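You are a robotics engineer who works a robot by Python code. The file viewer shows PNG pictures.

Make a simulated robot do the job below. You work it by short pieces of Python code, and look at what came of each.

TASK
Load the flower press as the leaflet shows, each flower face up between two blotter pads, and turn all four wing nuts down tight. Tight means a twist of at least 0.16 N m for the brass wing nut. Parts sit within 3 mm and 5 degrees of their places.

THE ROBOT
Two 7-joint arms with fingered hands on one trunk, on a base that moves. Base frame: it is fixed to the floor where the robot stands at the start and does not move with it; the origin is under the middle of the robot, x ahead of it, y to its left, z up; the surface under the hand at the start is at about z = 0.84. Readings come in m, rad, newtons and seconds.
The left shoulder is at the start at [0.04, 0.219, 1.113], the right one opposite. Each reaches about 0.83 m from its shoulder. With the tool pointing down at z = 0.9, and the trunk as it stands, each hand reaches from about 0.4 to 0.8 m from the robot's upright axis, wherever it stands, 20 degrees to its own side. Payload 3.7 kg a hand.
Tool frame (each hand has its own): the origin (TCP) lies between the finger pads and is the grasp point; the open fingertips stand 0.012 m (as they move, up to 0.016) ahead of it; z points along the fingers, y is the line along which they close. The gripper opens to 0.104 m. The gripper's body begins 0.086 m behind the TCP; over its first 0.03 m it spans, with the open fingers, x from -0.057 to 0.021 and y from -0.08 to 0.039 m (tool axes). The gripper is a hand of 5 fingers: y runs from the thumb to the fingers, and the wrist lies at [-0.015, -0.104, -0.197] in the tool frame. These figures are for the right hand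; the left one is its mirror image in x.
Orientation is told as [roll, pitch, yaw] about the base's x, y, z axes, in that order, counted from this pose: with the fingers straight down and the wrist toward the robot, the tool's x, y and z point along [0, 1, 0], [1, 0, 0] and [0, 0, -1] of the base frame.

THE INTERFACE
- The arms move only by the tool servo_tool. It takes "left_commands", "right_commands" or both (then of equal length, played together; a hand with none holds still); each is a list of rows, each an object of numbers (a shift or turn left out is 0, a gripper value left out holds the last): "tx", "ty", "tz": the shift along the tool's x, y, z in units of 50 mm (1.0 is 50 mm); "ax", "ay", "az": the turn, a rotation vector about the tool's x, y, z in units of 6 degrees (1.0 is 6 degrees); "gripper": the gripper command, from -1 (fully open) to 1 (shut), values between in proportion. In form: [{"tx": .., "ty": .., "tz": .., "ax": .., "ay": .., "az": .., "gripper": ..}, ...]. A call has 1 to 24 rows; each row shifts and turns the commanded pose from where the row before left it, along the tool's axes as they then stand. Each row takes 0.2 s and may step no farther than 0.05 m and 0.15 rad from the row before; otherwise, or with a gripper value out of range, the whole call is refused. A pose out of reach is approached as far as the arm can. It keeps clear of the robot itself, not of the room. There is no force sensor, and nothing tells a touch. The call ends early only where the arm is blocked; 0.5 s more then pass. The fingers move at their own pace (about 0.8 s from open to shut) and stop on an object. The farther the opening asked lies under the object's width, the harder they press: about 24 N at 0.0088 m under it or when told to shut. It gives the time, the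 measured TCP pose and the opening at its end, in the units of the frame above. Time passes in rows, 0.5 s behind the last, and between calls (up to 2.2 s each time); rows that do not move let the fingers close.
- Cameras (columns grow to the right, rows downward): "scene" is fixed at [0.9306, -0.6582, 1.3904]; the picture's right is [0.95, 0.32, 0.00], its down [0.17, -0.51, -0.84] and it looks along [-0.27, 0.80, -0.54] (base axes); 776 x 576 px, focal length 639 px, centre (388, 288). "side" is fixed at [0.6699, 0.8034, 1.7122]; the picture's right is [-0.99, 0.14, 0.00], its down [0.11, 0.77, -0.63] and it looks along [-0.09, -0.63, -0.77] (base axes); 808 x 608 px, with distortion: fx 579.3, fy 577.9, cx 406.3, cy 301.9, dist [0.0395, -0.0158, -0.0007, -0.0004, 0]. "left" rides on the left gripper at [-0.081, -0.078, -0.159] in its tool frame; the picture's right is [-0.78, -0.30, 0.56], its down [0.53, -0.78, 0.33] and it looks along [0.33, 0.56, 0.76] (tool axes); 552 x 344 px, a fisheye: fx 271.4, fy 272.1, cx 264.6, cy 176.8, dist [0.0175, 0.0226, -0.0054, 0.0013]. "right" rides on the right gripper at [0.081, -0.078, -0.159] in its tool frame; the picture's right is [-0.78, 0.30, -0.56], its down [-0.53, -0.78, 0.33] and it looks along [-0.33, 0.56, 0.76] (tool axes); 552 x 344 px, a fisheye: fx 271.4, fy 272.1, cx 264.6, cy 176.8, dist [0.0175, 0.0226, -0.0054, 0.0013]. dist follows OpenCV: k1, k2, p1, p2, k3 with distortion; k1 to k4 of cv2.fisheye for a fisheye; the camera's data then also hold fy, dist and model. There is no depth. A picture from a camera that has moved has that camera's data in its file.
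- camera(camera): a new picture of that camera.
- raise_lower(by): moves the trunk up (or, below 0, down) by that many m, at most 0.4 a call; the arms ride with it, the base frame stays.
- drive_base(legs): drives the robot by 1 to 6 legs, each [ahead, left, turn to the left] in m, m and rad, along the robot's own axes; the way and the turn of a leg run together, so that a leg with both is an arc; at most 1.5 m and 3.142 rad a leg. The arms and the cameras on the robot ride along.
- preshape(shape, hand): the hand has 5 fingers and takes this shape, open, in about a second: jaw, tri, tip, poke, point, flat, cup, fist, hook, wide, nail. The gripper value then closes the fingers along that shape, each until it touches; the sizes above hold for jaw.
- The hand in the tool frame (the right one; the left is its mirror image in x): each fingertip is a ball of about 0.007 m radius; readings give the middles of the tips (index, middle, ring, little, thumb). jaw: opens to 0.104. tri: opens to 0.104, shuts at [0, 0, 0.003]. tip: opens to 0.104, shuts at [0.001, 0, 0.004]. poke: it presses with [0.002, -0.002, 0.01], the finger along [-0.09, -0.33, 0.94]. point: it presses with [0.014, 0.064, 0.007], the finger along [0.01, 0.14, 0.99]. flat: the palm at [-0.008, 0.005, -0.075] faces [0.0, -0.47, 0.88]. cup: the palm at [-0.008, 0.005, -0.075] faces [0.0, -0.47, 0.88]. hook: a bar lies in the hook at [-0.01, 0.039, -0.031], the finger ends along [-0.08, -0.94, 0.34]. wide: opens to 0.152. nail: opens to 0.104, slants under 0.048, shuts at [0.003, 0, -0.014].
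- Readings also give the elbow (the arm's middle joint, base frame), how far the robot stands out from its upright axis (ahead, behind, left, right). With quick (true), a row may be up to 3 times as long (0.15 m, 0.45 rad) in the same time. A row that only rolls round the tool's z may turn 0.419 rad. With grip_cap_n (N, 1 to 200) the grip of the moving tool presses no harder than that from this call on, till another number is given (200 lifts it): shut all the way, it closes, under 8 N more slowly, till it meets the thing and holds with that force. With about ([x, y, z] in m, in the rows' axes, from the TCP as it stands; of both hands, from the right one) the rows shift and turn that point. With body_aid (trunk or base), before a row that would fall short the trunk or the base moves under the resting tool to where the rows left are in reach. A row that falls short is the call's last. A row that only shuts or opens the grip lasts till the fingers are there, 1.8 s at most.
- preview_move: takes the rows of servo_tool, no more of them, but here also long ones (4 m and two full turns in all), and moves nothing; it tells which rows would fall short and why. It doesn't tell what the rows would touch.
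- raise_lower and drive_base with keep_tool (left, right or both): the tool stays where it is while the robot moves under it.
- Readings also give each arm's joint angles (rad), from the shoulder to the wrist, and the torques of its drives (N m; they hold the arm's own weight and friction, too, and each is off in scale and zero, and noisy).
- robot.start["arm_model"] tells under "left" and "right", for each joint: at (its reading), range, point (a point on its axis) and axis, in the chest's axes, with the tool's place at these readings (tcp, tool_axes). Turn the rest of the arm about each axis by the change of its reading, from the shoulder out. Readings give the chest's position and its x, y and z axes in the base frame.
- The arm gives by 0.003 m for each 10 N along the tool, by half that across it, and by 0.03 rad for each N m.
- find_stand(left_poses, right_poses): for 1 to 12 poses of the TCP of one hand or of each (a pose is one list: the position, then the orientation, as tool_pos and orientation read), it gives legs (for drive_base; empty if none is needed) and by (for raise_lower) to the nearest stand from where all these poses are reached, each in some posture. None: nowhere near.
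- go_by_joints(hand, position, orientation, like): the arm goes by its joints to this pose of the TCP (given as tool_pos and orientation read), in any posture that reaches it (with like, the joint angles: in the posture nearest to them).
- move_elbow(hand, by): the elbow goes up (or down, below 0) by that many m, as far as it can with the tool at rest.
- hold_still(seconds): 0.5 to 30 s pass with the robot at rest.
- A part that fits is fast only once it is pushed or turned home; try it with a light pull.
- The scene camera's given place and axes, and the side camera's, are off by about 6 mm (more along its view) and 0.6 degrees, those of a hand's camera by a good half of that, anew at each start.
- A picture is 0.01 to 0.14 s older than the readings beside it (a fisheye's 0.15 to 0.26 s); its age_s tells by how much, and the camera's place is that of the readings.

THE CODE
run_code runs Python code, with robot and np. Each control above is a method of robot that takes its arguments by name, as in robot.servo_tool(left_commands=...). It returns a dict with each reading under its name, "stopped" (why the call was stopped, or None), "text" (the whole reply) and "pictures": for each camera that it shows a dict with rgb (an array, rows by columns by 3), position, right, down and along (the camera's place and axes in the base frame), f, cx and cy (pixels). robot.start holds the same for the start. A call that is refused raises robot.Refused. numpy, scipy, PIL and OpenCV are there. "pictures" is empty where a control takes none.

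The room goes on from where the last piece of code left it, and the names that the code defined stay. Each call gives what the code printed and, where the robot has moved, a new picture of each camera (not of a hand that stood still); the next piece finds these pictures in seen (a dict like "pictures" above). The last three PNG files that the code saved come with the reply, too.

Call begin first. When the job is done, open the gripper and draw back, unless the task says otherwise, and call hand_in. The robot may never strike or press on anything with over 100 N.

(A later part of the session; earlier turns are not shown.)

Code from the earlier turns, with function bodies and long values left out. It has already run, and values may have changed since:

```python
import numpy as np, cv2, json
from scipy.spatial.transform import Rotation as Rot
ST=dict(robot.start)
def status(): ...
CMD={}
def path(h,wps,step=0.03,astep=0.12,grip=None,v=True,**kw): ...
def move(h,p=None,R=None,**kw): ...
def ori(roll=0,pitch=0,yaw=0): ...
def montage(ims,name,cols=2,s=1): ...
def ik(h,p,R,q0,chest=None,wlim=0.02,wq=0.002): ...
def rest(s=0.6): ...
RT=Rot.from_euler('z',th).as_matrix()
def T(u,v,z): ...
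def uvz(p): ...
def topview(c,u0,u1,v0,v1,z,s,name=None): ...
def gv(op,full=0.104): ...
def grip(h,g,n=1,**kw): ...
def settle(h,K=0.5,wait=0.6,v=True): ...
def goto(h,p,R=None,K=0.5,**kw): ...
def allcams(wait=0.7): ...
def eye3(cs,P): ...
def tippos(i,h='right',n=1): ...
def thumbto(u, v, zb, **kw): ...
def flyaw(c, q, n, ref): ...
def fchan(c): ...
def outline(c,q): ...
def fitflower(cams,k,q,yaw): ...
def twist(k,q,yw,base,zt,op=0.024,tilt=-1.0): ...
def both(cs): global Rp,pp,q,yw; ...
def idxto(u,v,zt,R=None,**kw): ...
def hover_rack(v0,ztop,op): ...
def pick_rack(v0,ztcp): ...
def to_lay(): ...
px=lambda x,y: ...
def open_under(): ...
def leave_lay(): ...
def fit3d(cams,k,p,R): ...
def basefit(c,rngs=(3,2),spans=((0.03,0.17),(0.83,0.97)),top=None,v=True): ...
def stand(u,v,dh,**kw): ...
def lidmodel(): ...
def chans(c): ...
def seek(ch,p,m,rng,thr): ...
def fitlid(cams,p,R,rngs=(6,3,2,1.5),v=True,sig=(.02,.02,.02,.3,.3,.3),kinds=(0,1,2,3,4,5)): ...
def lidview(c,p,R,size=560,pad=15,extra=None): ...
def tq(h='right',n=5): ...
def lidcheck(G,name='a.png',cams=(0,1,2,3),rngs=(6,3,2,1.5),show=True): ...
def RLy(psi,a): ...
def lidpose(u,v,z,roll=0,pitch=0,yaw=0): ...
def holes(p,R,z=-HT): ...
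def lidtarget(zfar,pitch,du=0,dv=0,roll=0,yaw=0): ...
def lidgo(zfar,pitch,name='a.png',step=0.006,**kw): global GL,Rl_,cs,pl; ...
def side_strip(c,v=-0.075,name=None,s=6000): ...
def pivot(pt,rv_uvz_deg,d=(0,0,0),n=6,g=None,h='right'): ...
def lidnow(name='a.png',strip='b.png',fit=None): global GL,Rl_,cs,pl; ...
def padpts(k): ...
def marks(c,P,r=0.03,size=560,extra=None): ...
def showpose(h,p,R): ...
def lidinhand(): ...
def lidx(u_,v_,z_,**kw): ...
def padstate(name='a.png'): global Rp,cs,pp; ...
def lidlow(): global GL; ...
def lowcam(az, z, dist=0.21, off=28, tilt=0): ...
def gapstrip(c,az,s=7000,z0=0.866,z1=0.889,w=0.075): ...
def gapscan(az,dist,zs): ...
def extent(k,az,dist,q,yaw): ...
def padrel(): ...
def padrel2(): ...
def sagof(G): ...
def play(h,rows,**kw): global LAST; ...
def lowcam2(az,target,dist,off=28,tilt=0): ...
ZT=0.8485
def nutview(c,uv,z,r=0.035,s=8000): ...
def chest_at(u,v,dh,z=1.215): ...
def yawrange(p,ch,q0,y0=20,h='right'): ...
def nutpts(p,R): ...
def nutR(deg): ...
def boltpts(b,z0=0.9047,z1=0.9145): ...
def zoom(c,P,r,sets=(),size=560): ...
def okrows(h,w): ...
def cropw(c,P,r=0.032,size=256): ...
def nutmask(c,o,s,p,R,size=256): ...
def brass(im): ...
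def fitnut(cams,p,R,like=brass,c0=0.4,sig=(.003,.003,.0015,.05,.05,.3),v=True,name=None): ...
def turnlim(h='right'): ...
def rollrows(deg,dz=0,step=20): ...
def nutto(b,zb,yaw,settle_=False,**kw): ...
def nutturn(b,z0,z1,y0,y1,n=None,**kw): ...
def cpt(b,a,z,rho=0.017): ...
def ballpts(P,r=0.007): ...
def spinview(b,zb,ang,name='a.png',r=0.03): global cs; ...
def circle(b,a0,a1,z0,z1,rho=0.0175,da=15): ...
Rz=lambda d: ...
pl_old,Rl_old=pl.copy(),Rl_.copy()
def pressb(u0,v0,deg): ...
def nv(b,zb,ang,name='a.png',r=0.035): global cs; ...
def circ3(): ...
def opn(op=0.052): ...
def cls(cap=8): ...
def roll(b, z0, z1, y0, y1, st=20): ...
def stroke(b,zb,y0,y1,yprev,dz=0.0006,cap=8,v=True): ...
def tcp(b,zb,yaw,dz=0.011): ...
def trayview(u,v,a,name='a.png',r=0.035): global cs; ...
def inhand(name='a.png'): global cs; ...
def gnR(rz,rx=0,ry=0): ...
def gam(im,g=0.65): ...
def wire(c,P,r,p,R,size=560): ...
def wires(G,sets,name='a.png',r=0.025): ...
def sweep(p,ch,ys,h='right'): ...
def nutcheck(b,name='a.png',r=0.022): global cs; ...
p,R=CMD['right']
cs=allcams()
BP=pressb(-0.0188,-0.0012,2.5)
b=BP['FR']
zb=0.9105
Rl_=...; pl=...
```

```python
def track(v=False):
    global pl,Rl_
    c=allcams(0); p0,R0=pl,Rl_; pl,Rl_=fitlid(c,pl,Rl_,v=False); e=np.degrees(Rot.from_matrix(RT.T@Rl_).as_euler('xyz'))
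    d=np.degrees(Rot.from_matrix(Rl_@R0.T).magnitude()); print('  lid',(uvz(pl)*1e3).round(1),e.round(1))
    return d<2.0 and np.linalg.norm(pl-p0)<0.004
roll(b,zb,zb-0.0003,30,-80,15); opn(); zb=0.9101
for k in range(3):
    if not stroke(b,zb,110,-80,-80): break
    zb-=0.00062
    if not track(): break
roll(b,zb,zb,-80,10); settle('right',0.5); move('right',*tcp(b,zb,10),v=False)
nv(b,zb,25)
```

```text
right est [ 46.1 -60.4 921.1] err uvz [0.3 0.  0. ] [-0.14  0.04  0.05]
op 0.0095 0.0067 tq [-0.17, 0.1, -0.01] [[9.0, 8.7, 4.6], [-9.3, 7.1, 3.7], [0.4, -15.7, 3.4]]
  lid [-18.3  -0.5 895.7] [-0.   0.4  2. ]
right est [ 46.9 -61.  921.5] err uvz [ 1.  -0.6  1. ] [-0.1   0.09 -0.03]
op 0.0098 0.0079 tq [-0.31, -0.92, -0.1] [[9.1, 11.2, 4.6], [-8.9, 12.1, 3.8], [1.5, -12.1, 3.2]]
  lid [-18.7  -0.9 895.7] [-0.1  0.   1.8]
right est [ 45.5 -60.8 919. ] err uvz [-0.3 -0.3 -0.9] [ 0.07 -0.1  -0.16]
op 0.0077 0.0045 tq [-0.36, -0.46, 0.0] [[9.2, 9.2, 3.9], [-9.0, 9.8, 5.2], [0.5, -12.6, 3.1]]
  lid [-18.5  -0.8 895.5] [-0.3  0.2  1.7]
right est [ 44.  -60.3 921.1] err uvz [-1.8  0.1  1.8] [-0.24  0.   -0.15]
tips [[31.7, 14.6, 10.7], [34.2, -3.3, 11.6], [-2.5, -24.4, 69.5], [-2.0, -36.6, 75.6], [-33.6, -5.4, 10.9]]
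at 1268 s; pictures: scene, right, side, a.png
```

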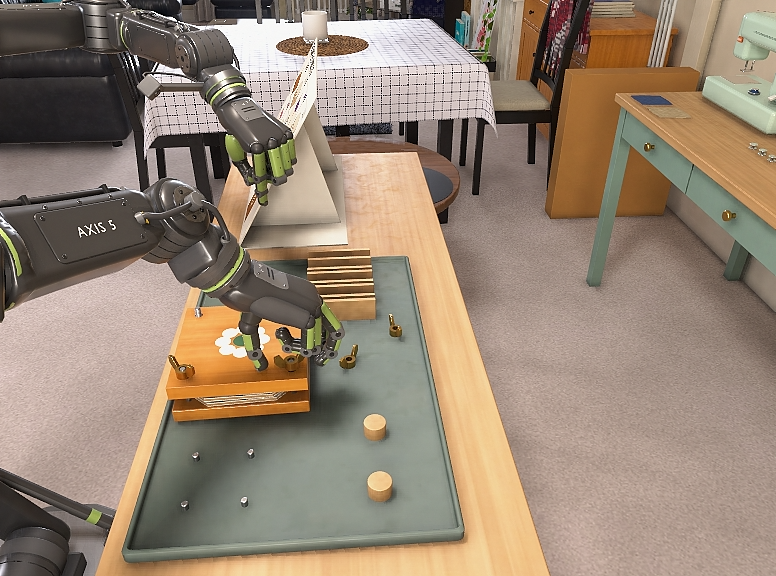

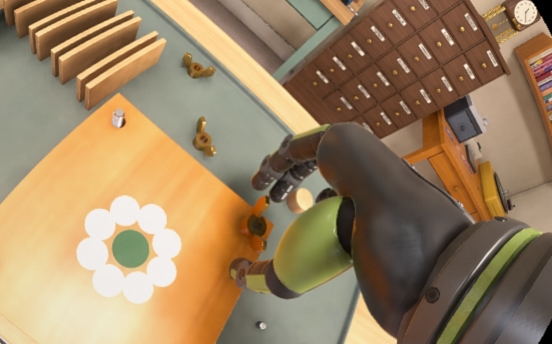

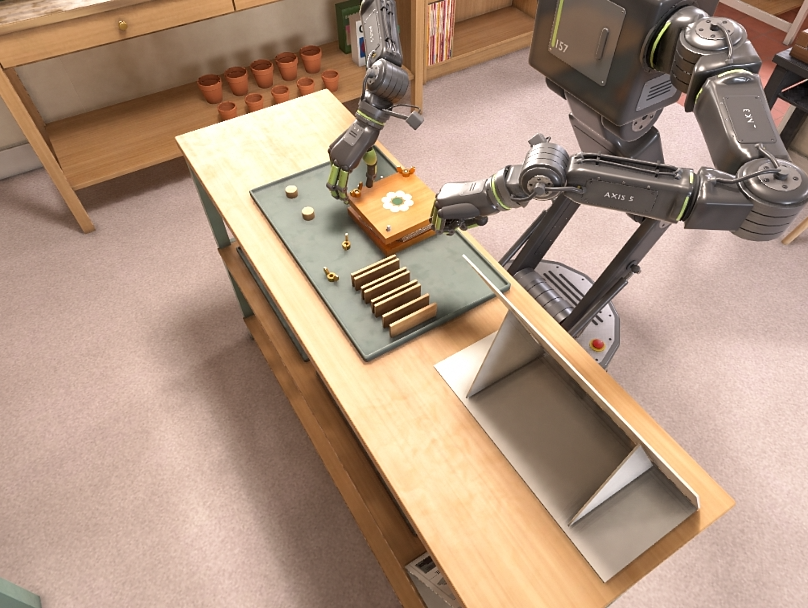

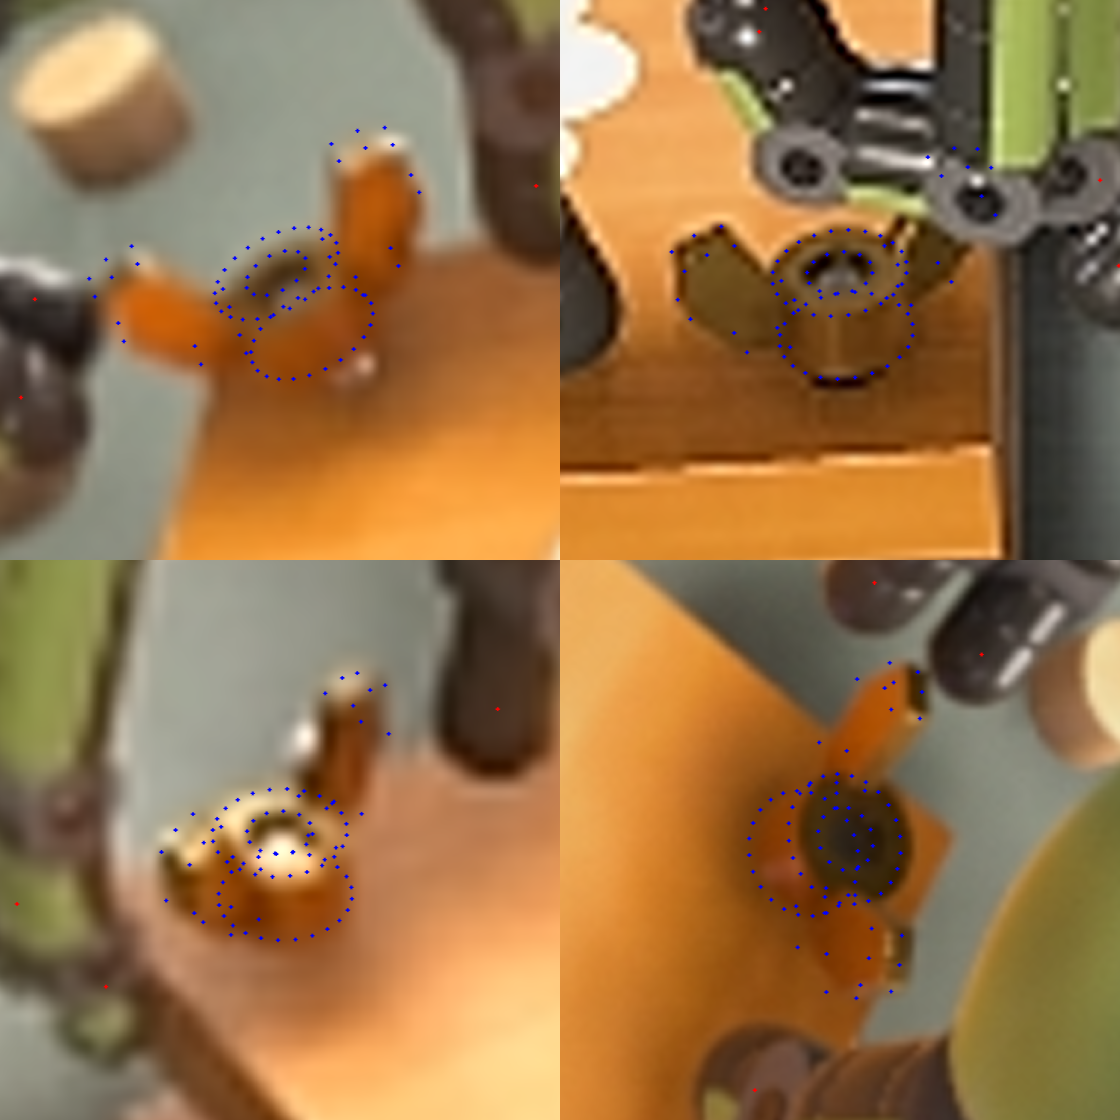

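```python
yp=10
for k in range(3):
    if not stroke(b,zb,110,-80,yp): break
    yp=-80; zb-=0.00062
    if not track(): break
move('right',*tcp(b,0.945,-80),step=0.015); move('right',T(0.08,-0.07,0.96),ori(0,0,-20)); settle('right',0.5)
nv(b,zb,25); print(zb)
ZB={'NR':0.9064,'FR':zb}
```

```text
right est [ 46.3 -59.5 921.3] err uvz [0.5 1.  2.1] [ 0.22 -0.16  0.06]
op 0.0077 0.0083 tq [-0.09, -0.35, -0.02] [[8.9, 10.4, 3.6], [-8.7, 9.5, 3.9], [1.3, -12.8, 3.1]]
  lid [-18.2  -0.9 895.8] [0.3 0.3 1.8]
right est [ 46.  -61.3 918.9] err uvz [ 0.1 -0.9  0.2] [0.09 0.22 0.01]
op 0.0085 0.0067 tq [-0.36, -0.22, 0.05] [[7.9, 7.8, 4.0], [-7.8, 9.7, 4.3], [-0.7, -14.1, 2.9]]
  lid [-18.4  -0.7 895.5] [0.1 0.2 1.8]
right est [ 46.1 -60.8 919.6] err uvz [ 0.2 -0.4  1.6] [-0.19 -0.1  -0.11]
op 0.0077 0.008 tq [-0.07, -0.95, -0.07] [[8.3, 9.6, 4.2], [-9.1, 9.8, 3.9], [0.3, -13.2, 3.0]]
  lid [-17.6   0.1 895.9] [-0.   0.   2.1]
right at [ 0.6333 -0.1495  0.9557] err mm [-0.8  0.3 -0.3] deg [-0.17  0.16 -0.05] op 0.052
right at [ 0.6688 -0.1449  0.959 ] err mm [-0.4  0.  -1. ] deg [-0.05 -0.18  0.11] op 0.052
right est [ 80.8 -69.4 959.5] err uvz [ 0.8  0.6 -0.5] [-0.08 -0.19 -0.07]
tips [[70.0, -11.6, 49.2], [64.0, -27.7, 48.9], [20.8, -30.4, 107.6], [13.8, -40.3, 115.2], [3.5, 2.1, 49.9]]
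0.9063800000000003
at 1309 s; pictures: scene, right, side, a.png
```

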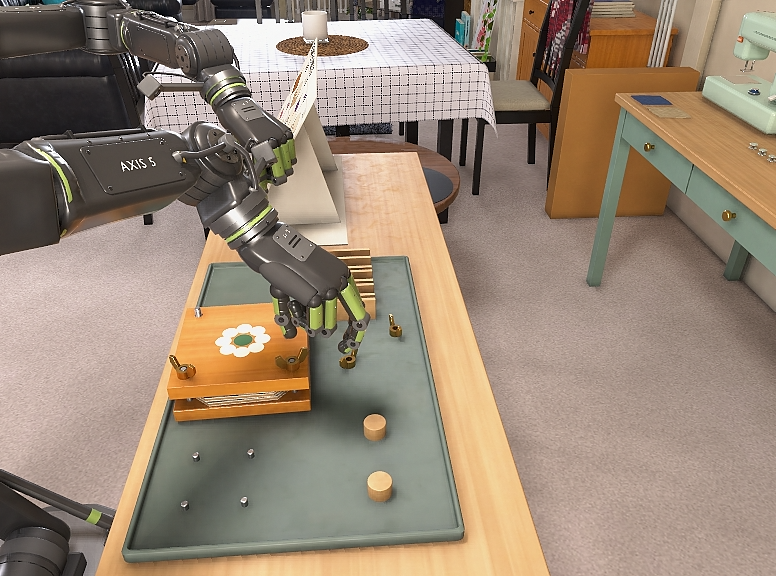

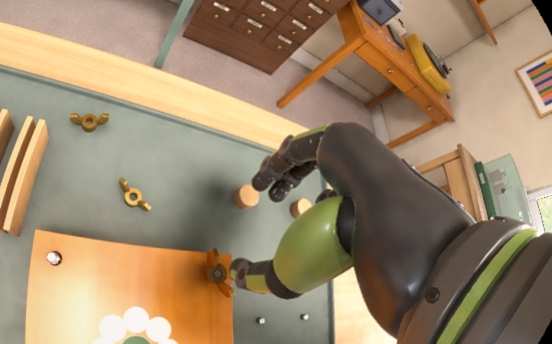

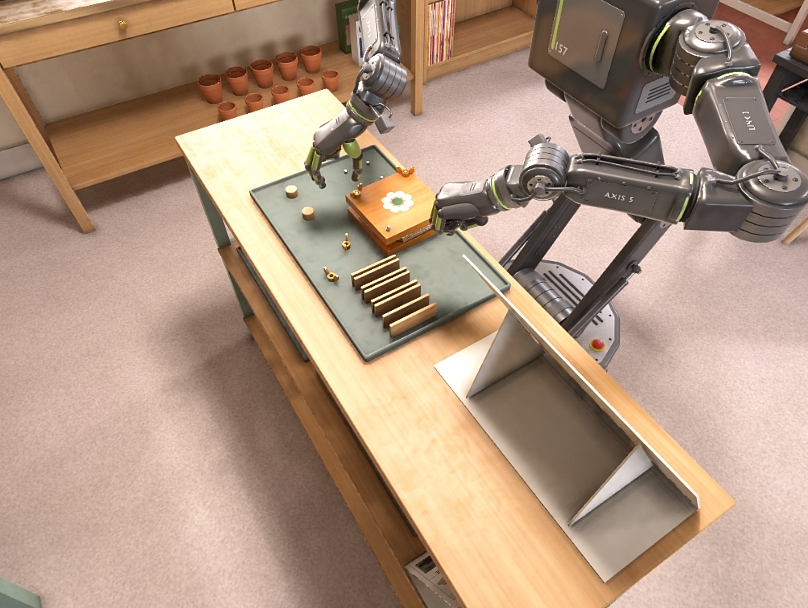

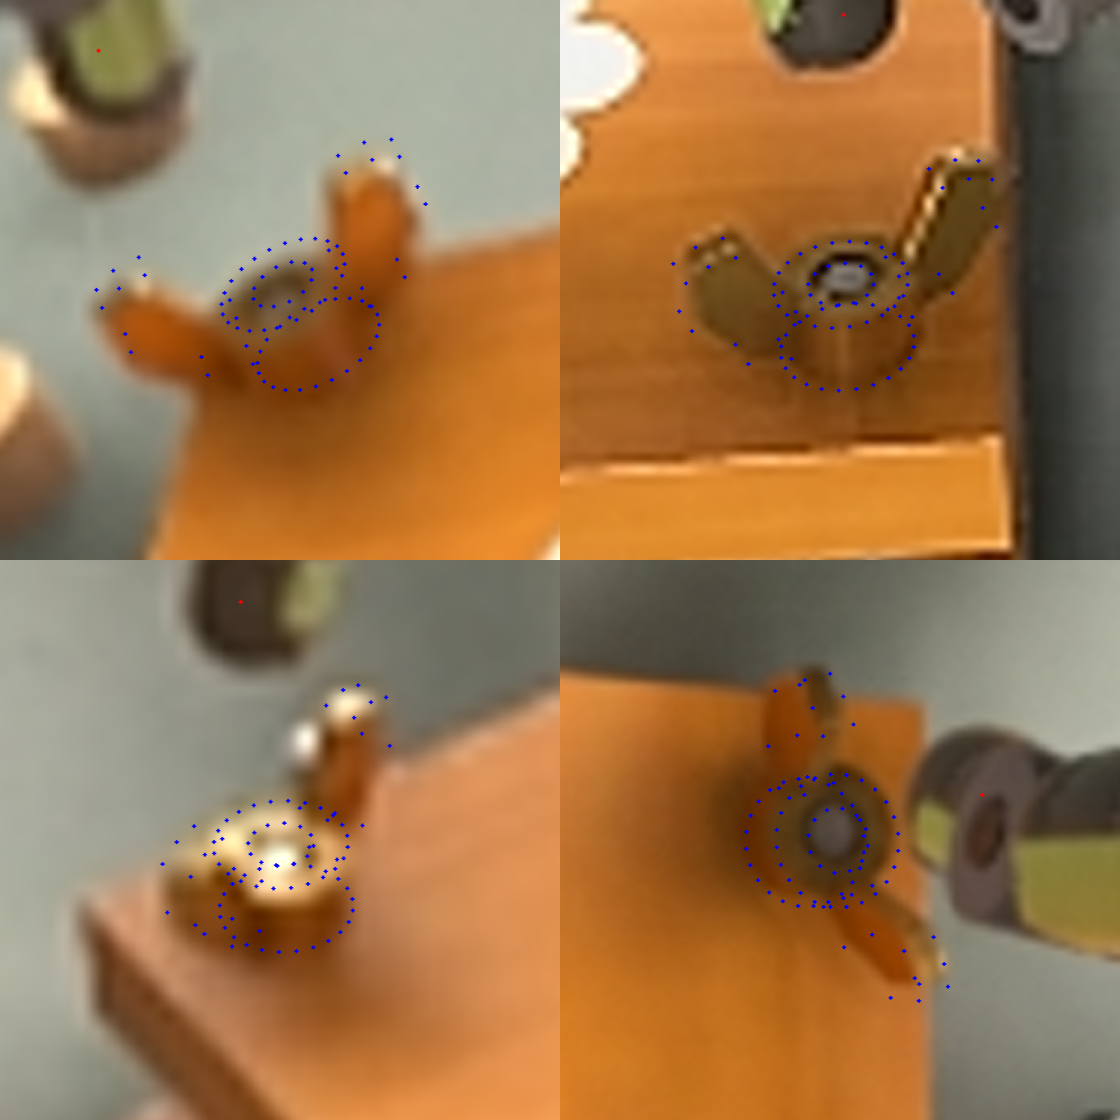

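```python
WA={'NR':-37,'FR':30}
move('right',T(0.06,-0.09,0.99),ori(0,0,-20))
if okrows('left',[(T(-0.12,0.25,1.03),ori(0,0,-35))]):
    move('left',T(-0.12,0.25,1.03),ori(0,0,-35))
    stand(-0.475,0.10,10); status(); print(uvz(CMD['left'][0]),uvz(CMD['right'][0]))
    settle('right',1.0); settle('left',1.0); cs=allcams(); pl,Rl_=fitlid(cs,pl,Rl_)
    for c in cs: fitlid([c],pl,Rl_,sig=(.02,.02,.0002,.002,.002,.3))
    montage([topview(c,0.06,0.22,-0.04,0.12,0.8585,3500) for c in cs],'b.png')
```

```text
right at [ 0.6587 -0.1705  0.9909] err mm [-0.1  0.7  0.9] deg [-0.07  0.17 -0.12] op 0.052
left at [0.3582 0.0677 1.0296] err mm [ 0.  -1.1 -0.4] deg [ 0.38 -0.14 -0.13] op 0.0
base [-0.4746  0.0966  0.    ] 9.901443462026728 None
left [0.3019 0.1627 1.0291] [ 0.2 -0.1 -1.4] op 0.0 poke q [ 1.421  1.286 -1.375  2.386  1.25  -1.07   0.56 ] elb [-0.0688  0.3046  1.2091]
right [ 0.6389 -0.021   0.9914] [-0.1  0.2 13.7] op 0.052 tri q [ 1.688  0.569 -1.827  1.728  0.979 -1.356  1.628] elb [ 0.5636 -0.3473  1.2464]
base [0.0942, -0.2133, 0.583] chest [0.096, -0.2088, 1.2207] t 1315.4 stopped None
[-0.1341  0.3586  1.0291] [0.1016 0.0557 0.9914]
right est [102.3  55.9 991.2] err uvz [ 0.7  0.2 -0.2] [-0.03 -0.06 -0.12]
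left est [-135.   358.2 1029.2] err uvz [-0.8 -0.4  0.1] [-0.02  0.04 -0.08]
lid centre [-18.   -0.3 895.6] rpy [-0.49  0.17  2.36] n [0.003 0.009 1.   ] med 0.62 [74, 138, 127, 27]
lid centre [-15.6  -3.3 891.9] rpy [-0.51  0.17  2.09] n [0.003 0.009 1.   ] med 0.39 [77]
lid centre [-18.1  -0.3 895.6] rpy [-0.51  0.22  2.42] n [0.003 0.009 1.   ] med 0.42 [136]
lid centre [-17.3  -1.  895.6] rpy [0.71 0.12 2.34] n [ 0.003 -0.012  1.   ] med 0.39 [127]
lid centre [-18.1  -2.  895.6] rpy [-0.48  0.17  2.33] n [0.003 0.008 1.   ] med 0.39 [31]
at 1317 s; pictures: scene, right, left, side, b.png
```

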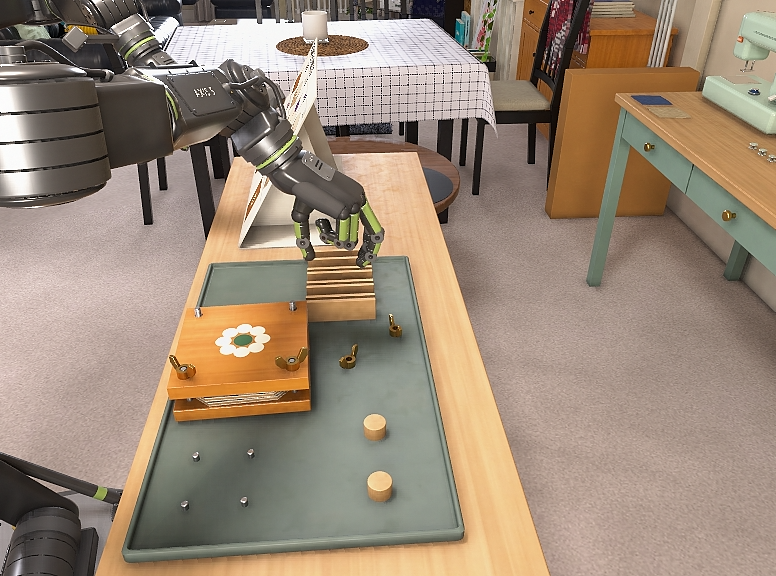

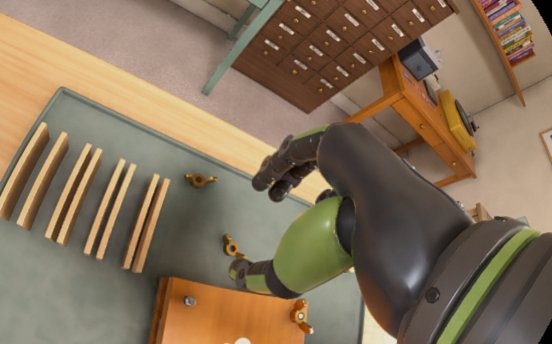

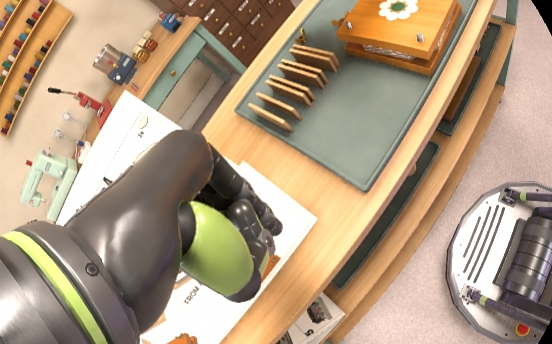

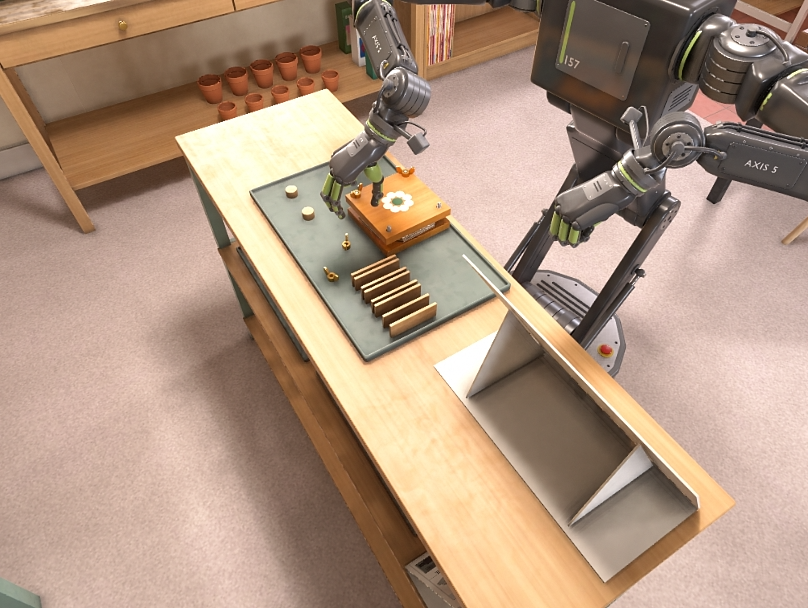

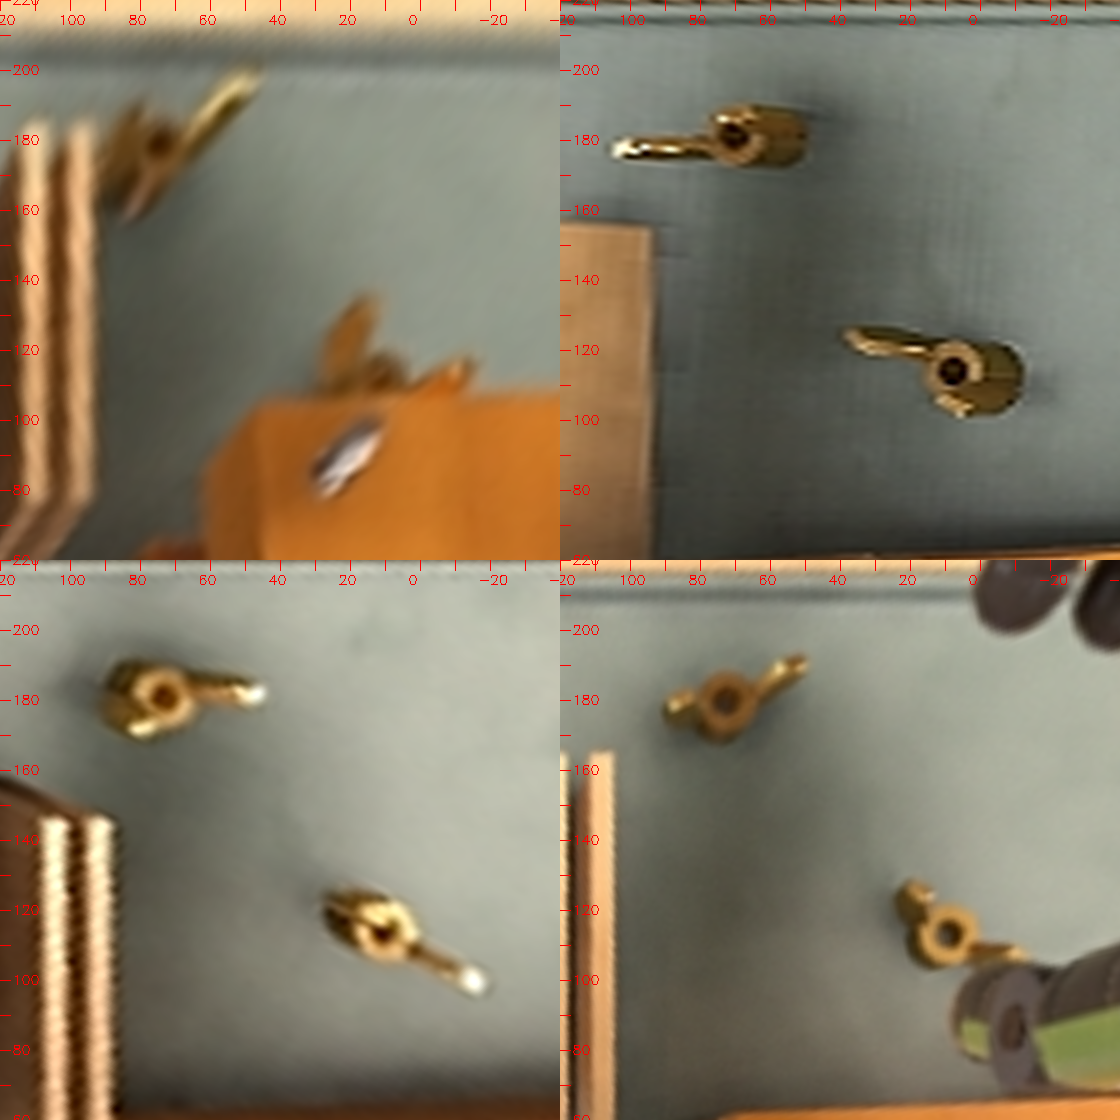

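```python
STAND=(-0.4746,0.0966,9.9,1.2207)
def q4(p,R,h='right'):
    q,e,a=ik(h,p,R,np.array(ST[h+'_joint angles']),chest_at(*STAND)); return round(q[3],2),round(e,4)
print('B',q4(T(0.1135,0.0085,0.8605),ori(0,0,-42)),'C',q4(T(0.181,0.0715,0.8605),ori(0,0,16)),q4(T(0.181,0.0715,0.8605),ori(0,-10,16)))
for k in BP: print(' ',k,sweep(T(*BP[k],0.918),chest_at(*STAND),None))
u,v,a=0.1135,0.0085,57; Rg=ori(0,0,-42)
w=[(T(u,v,0.945),Rg),(T(u,v,0.8605),Rg)]
if okrows('right',w):
    grip('right',gv(0.026)); path('right',w[:1],step=0.015); goto('right',T(u,v,0.88),Rg,step=0.01)
    trayview(u,v,a,r=0.07); p1,R1=fitnut([cs[3]],T(u,v,ZT),nutR(a))
```

```text
B (np.float64(1.43), np.float64(0.0)) C (np.float64(1.2), np.float64(0.0)) (np.float64(1.34), np.float64(0.0))
  FR -130:1.2/-1.5 -120:1.3/-1.6 -90:1.5/-1.7 -60:1.8/-1.7 -30:2.0/-1.6 0:2.0/-1.3 30:2.0/-1.0 60:1.8/-1.0 90:1.5/-1.2 120:1.2/-1.5 150:1.0/-1.7 180:1.0/-1.9 210:1.1/-1.9 220:1.1/-1.9
  FL -120:1.0/-1.6 -90:1.3/-1.7 -60:1.5/-1.7 -30:1.8/-1.6 0:1.9/-1.4 30:1.9/-1.1 60:1.8/-1.0 90:1.5/-1.1 120:1.2/-1.4 150:0.9/-1.7 180:0.7/-1.9 210:0.8/-1.9 220:0.8/-1.9
  NR -80:2.1/-2.0 -60:2.2/-1.8 -30:2.4/-1.8 0:2.5/-1.5 30:2.4/-1.0 60:2.2/-0.8 90:2.0/-1.1 120:1.9/-1.3 150:1.7/-1.5 180:1.7/-1.7 210:1.7/-1.7 240:1.9/-1.7 250:1.9/-1.7
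  NL -60:2.0/-1.7 -30:2.2/-1.7 0:2.3/-1.7 30:2.3/-1.3 60:2.2/-1.0 90:2.1/-1.0 120:1.8/-1.2 150:1.7/-1.4 180:1.5/-1.6 210:1.5/-1.7 240:1.6/-1.8 250:1.6/-1.8
opening 0.0259 [ 0.0095  0.0197  0.0043 -0.0083  0.0203  0.0036 -0.025  -0.0059 -0.0545 -0.0372 -0.0082 -0.0618  0.0001 -0.0203  0.0029]
right at [ 0.668  -0.0601  0.9453] err mm [-0.6 -0.5  0.3] deg [ 0.11 -0.04 -0.01] op 0.0258
right est [113.1  10.  880.5] err uvz [-0.4  1.5  0.5] [ 0.09 -0.04 -0.01]
tips [[20.6, -5.6, 28.0], [9.2, -19.2, 28.7], [-15.4, 14.2, 29.4]]
nut [112.1   8.8 848.8] rpy [ 1.3  0.3 56.1] axis [ 0.023 -0.008  1.   ] score 40.7
at 1325 s; pictures: scene, right, side, a.png
```

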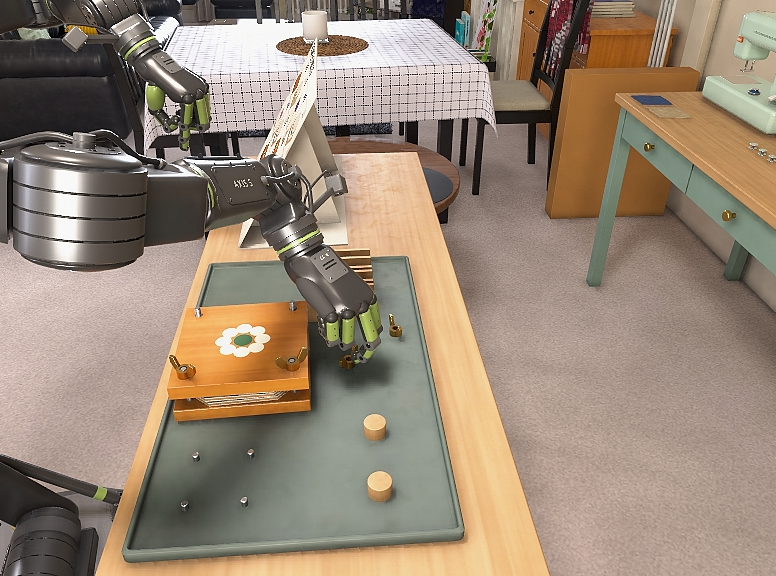

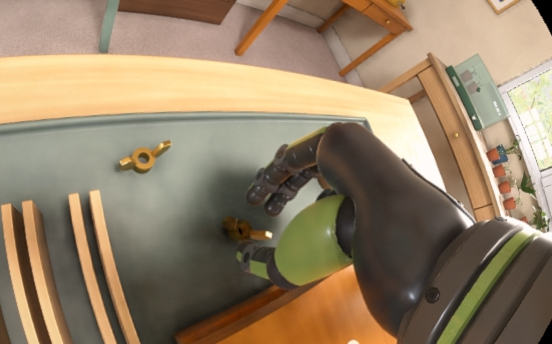

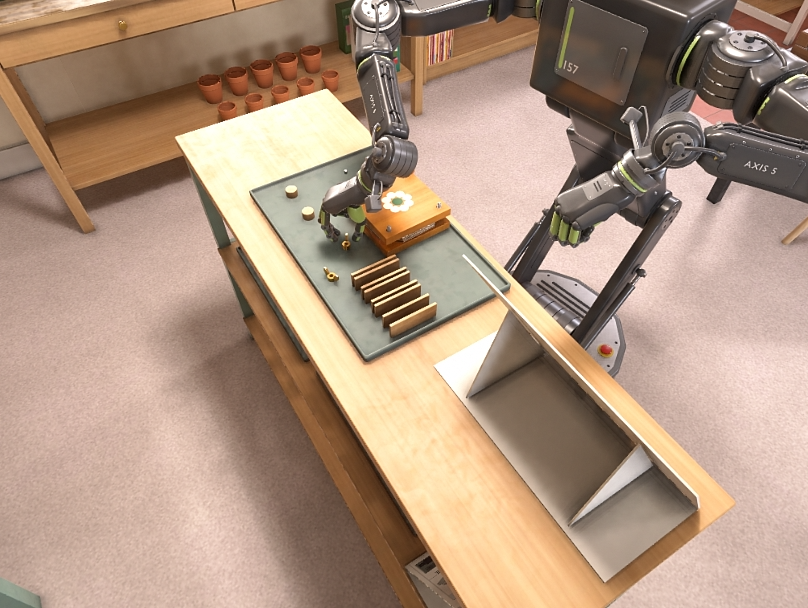

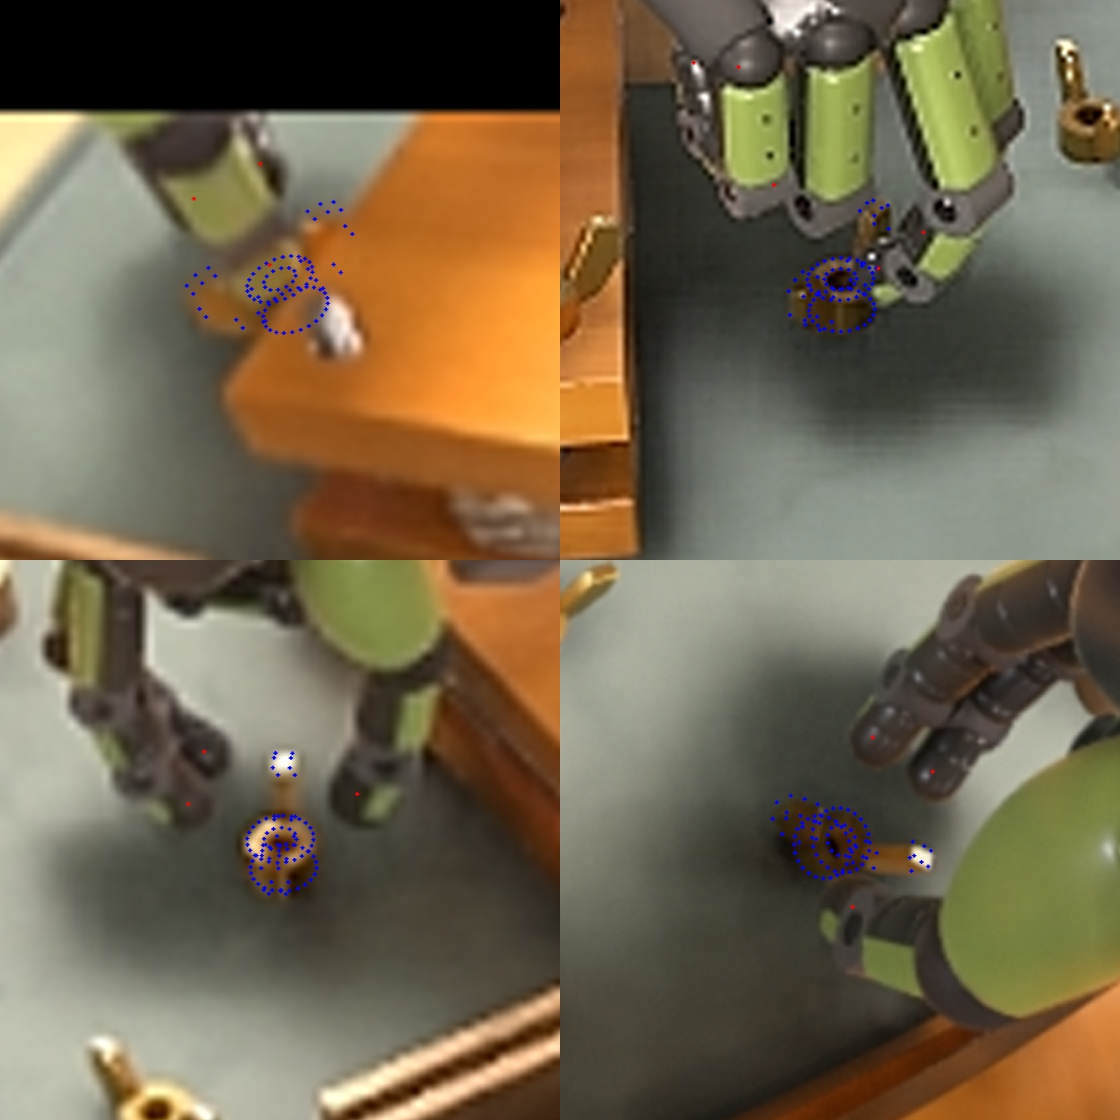

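```python
u,v=0.1128,0.0087; Rg=ori(0,0,-37)
goto('right',T(u,v,0.868),Rg,step=0.006); move('right',T(u,v,0.860),Rg,step=0.004); settle('right',0)
cls(8); rest(0.6); print(ST['right_opening'],circ3())
move('right',T(u,v,0.885),Rg,step=0.008); move('right',T(u+0.005,v,0.945),Rg,step=0.015); move('right',T(u+0.005,v,0.945),ori(0,0,10)); settle('right')
GN=(np.array([0.0,0.0008,0.012]),gnR(0))
cs=allcams(); csA=cs; print(ST['right_opening'],circ3()); wires(GN,[(cs,3),(cs,1),(cs,2),(cs,0)])
```

```text
right est [113.3   8.7 867.7] err uvz [ 0.5  0.  -0.3] [-0.14  0.12 -0.1 ]
right at [ 0.6666 -0.0613  0.8605] err mm [-1.3 -1.6  0.5] deg [-0.15  0.1  -0.08] op 0.0258
right est [110.9   9.1 860.4] err uvz [-1.9  0.4  0.4] [ 0.19  0.14 -0.02]
0.0063 (array([-0.3, -1.1]), np.float64(13.3), [[8.7, 8.7, 4.0], [-8.1, 9.6, 3.6], [-1.3, -14.4, 3.1]])
right at [ 0.6679 -0.0605  0.8857] err mm [ 0.  -0.8  0.7] deg [ 0.12  0.27 -0.02] op 0.0059
right at [ 0.671 -0.059  0.946] err mm [-1.5 -1.3  1. ] deg [ 0.12  0.27 -0.02] op 0.0059
right at [ 0.6718 -0.0579  0.9445] err mm [-0.7 -0.2 -0.5] deg [0.1  0.06 0.13] op 0.0058
right est [117.2   8.  944.6] err uvz [-0.6 -0.7 -0.4] [ 0.1  -0.05  0.16]
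0.0058 (array([-0.6, -0.2]), np.float64(13.7), [[9.0, 9.6, 4.6], [-9.4, 10.4, 4.4], [-0.8, -13.9, 2.4]])
at 1337 s; pictures: scene, right, side, a.png
```

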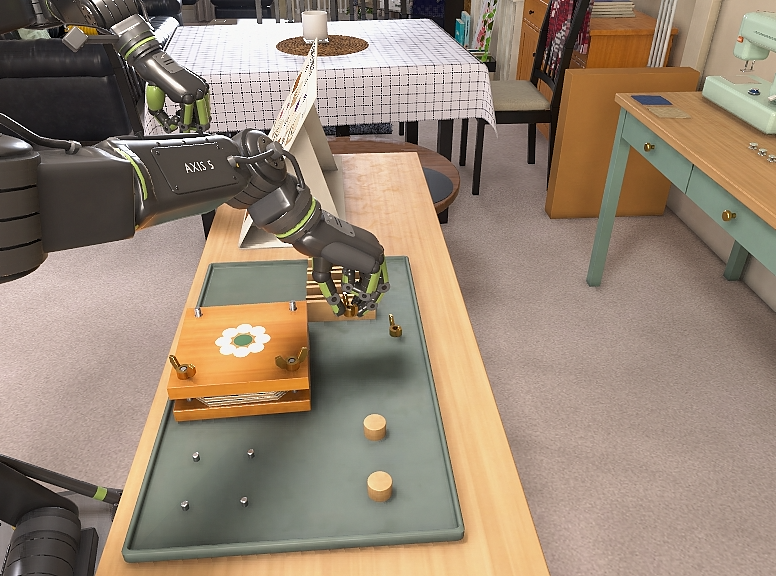

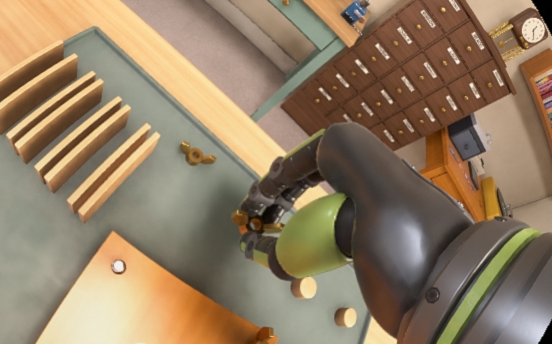

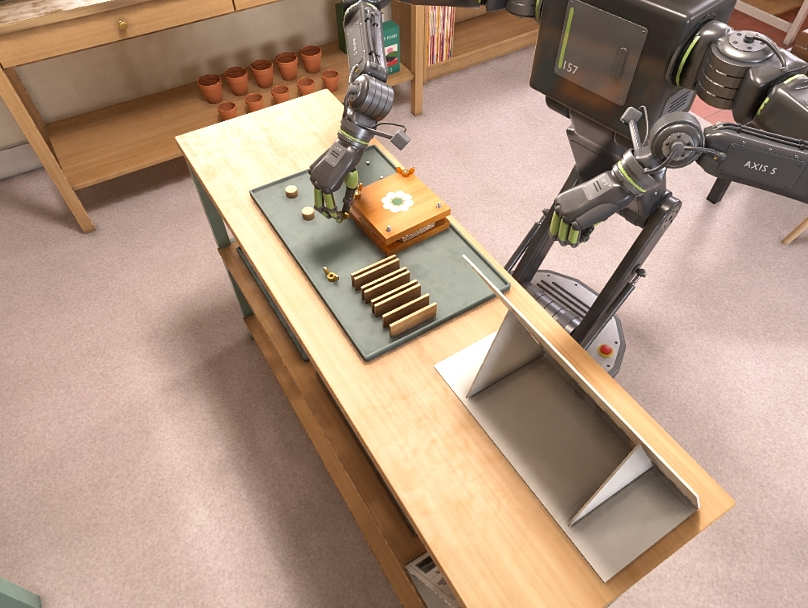

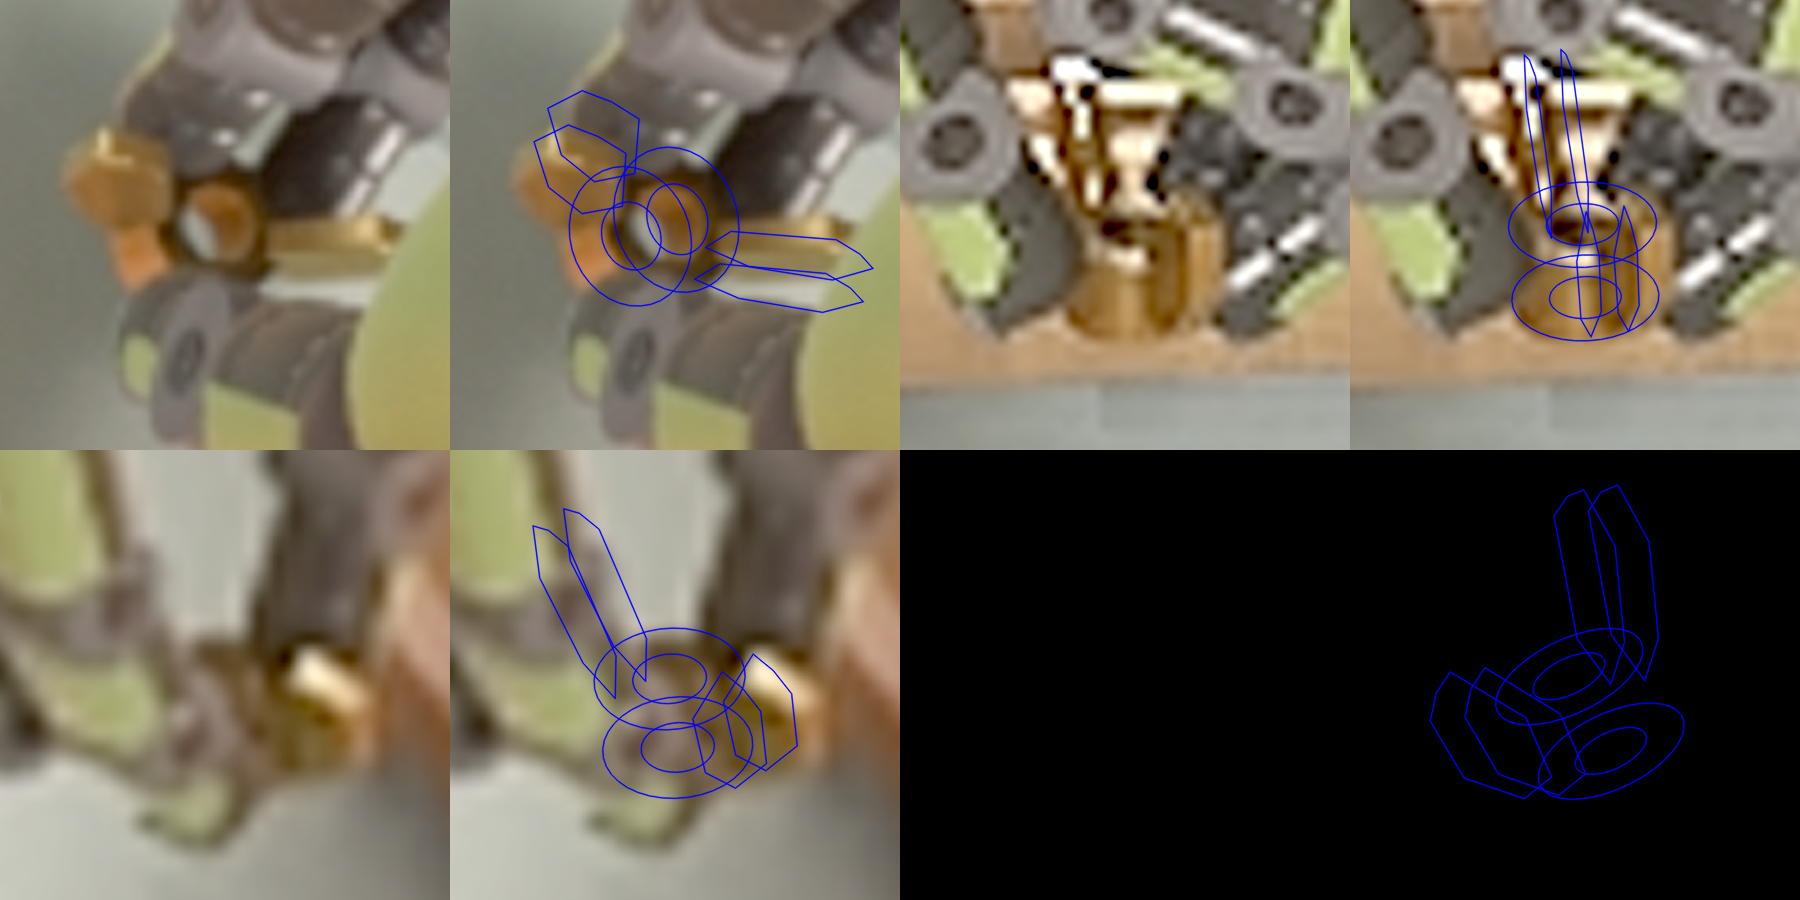

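```python
GN=(np.array([0.0007,0.0002,0.012]),gnR(-14))
wires(GN,[(csA,3),(csA,1)],'b.png')
BP=pressb(-0.0187,-0.0004,2.5); b=BP['FL']
move('right',T(0.04,0.01,0.955),ori(0,0,20),step=0.015); settle('right')
cs=allcams(); pl,Rl_=fitlid(cs[1:],pl,Rl_); fitlid(cs[3:],pl,Rl_,sig=(.02,.02,.0002,.002,.002,.3))
montage([zoom(c,T(*BP[k],0.912),0.018,[boltpts(BP[k])],size=330) for k in ['FL','NL'] for c in cs],'c.png',cols=4)
nutto(b,0.935,20,step=0.015); nutto(b,0.9185,20,True,step=0.006); nutcheck(b)
```

```text
right at [ 0.6005 -0.0874  0.9534] err mm [-0.1  0.1 -1.6] deg [-0.04  0.2   0.1 ] op 0.0058
right est [ 39.8   9.6 953.4] err uvz [-0.2 -0.4 -1.6] [0.04 0.17 0.07]
lid centre [-17.8  -0.9 895.9] rpy [-0.22  0.34  2.39] n [0.006 0.004 1.   ] med 0.8 [129, 122, 100]
lid centre [-18.   -1.1 894.5] rpy [-0.17  0.31  2.16] n [0.005 0.003 1.   ] med 0.85 [101]
right est [ 40.1  63.2 930.5] err uvz [-0.5 -0.4 -0. ] [0.05 0.16 0.1 ]
nut base by arm [ 40.   63.9 918.5] cmd [ 40.4  64.1 918.5] op 0.0066 bolt [40.5 64.2]
at 1346 s; pictures: scene, right, side, b.png, c.png, a.png
```

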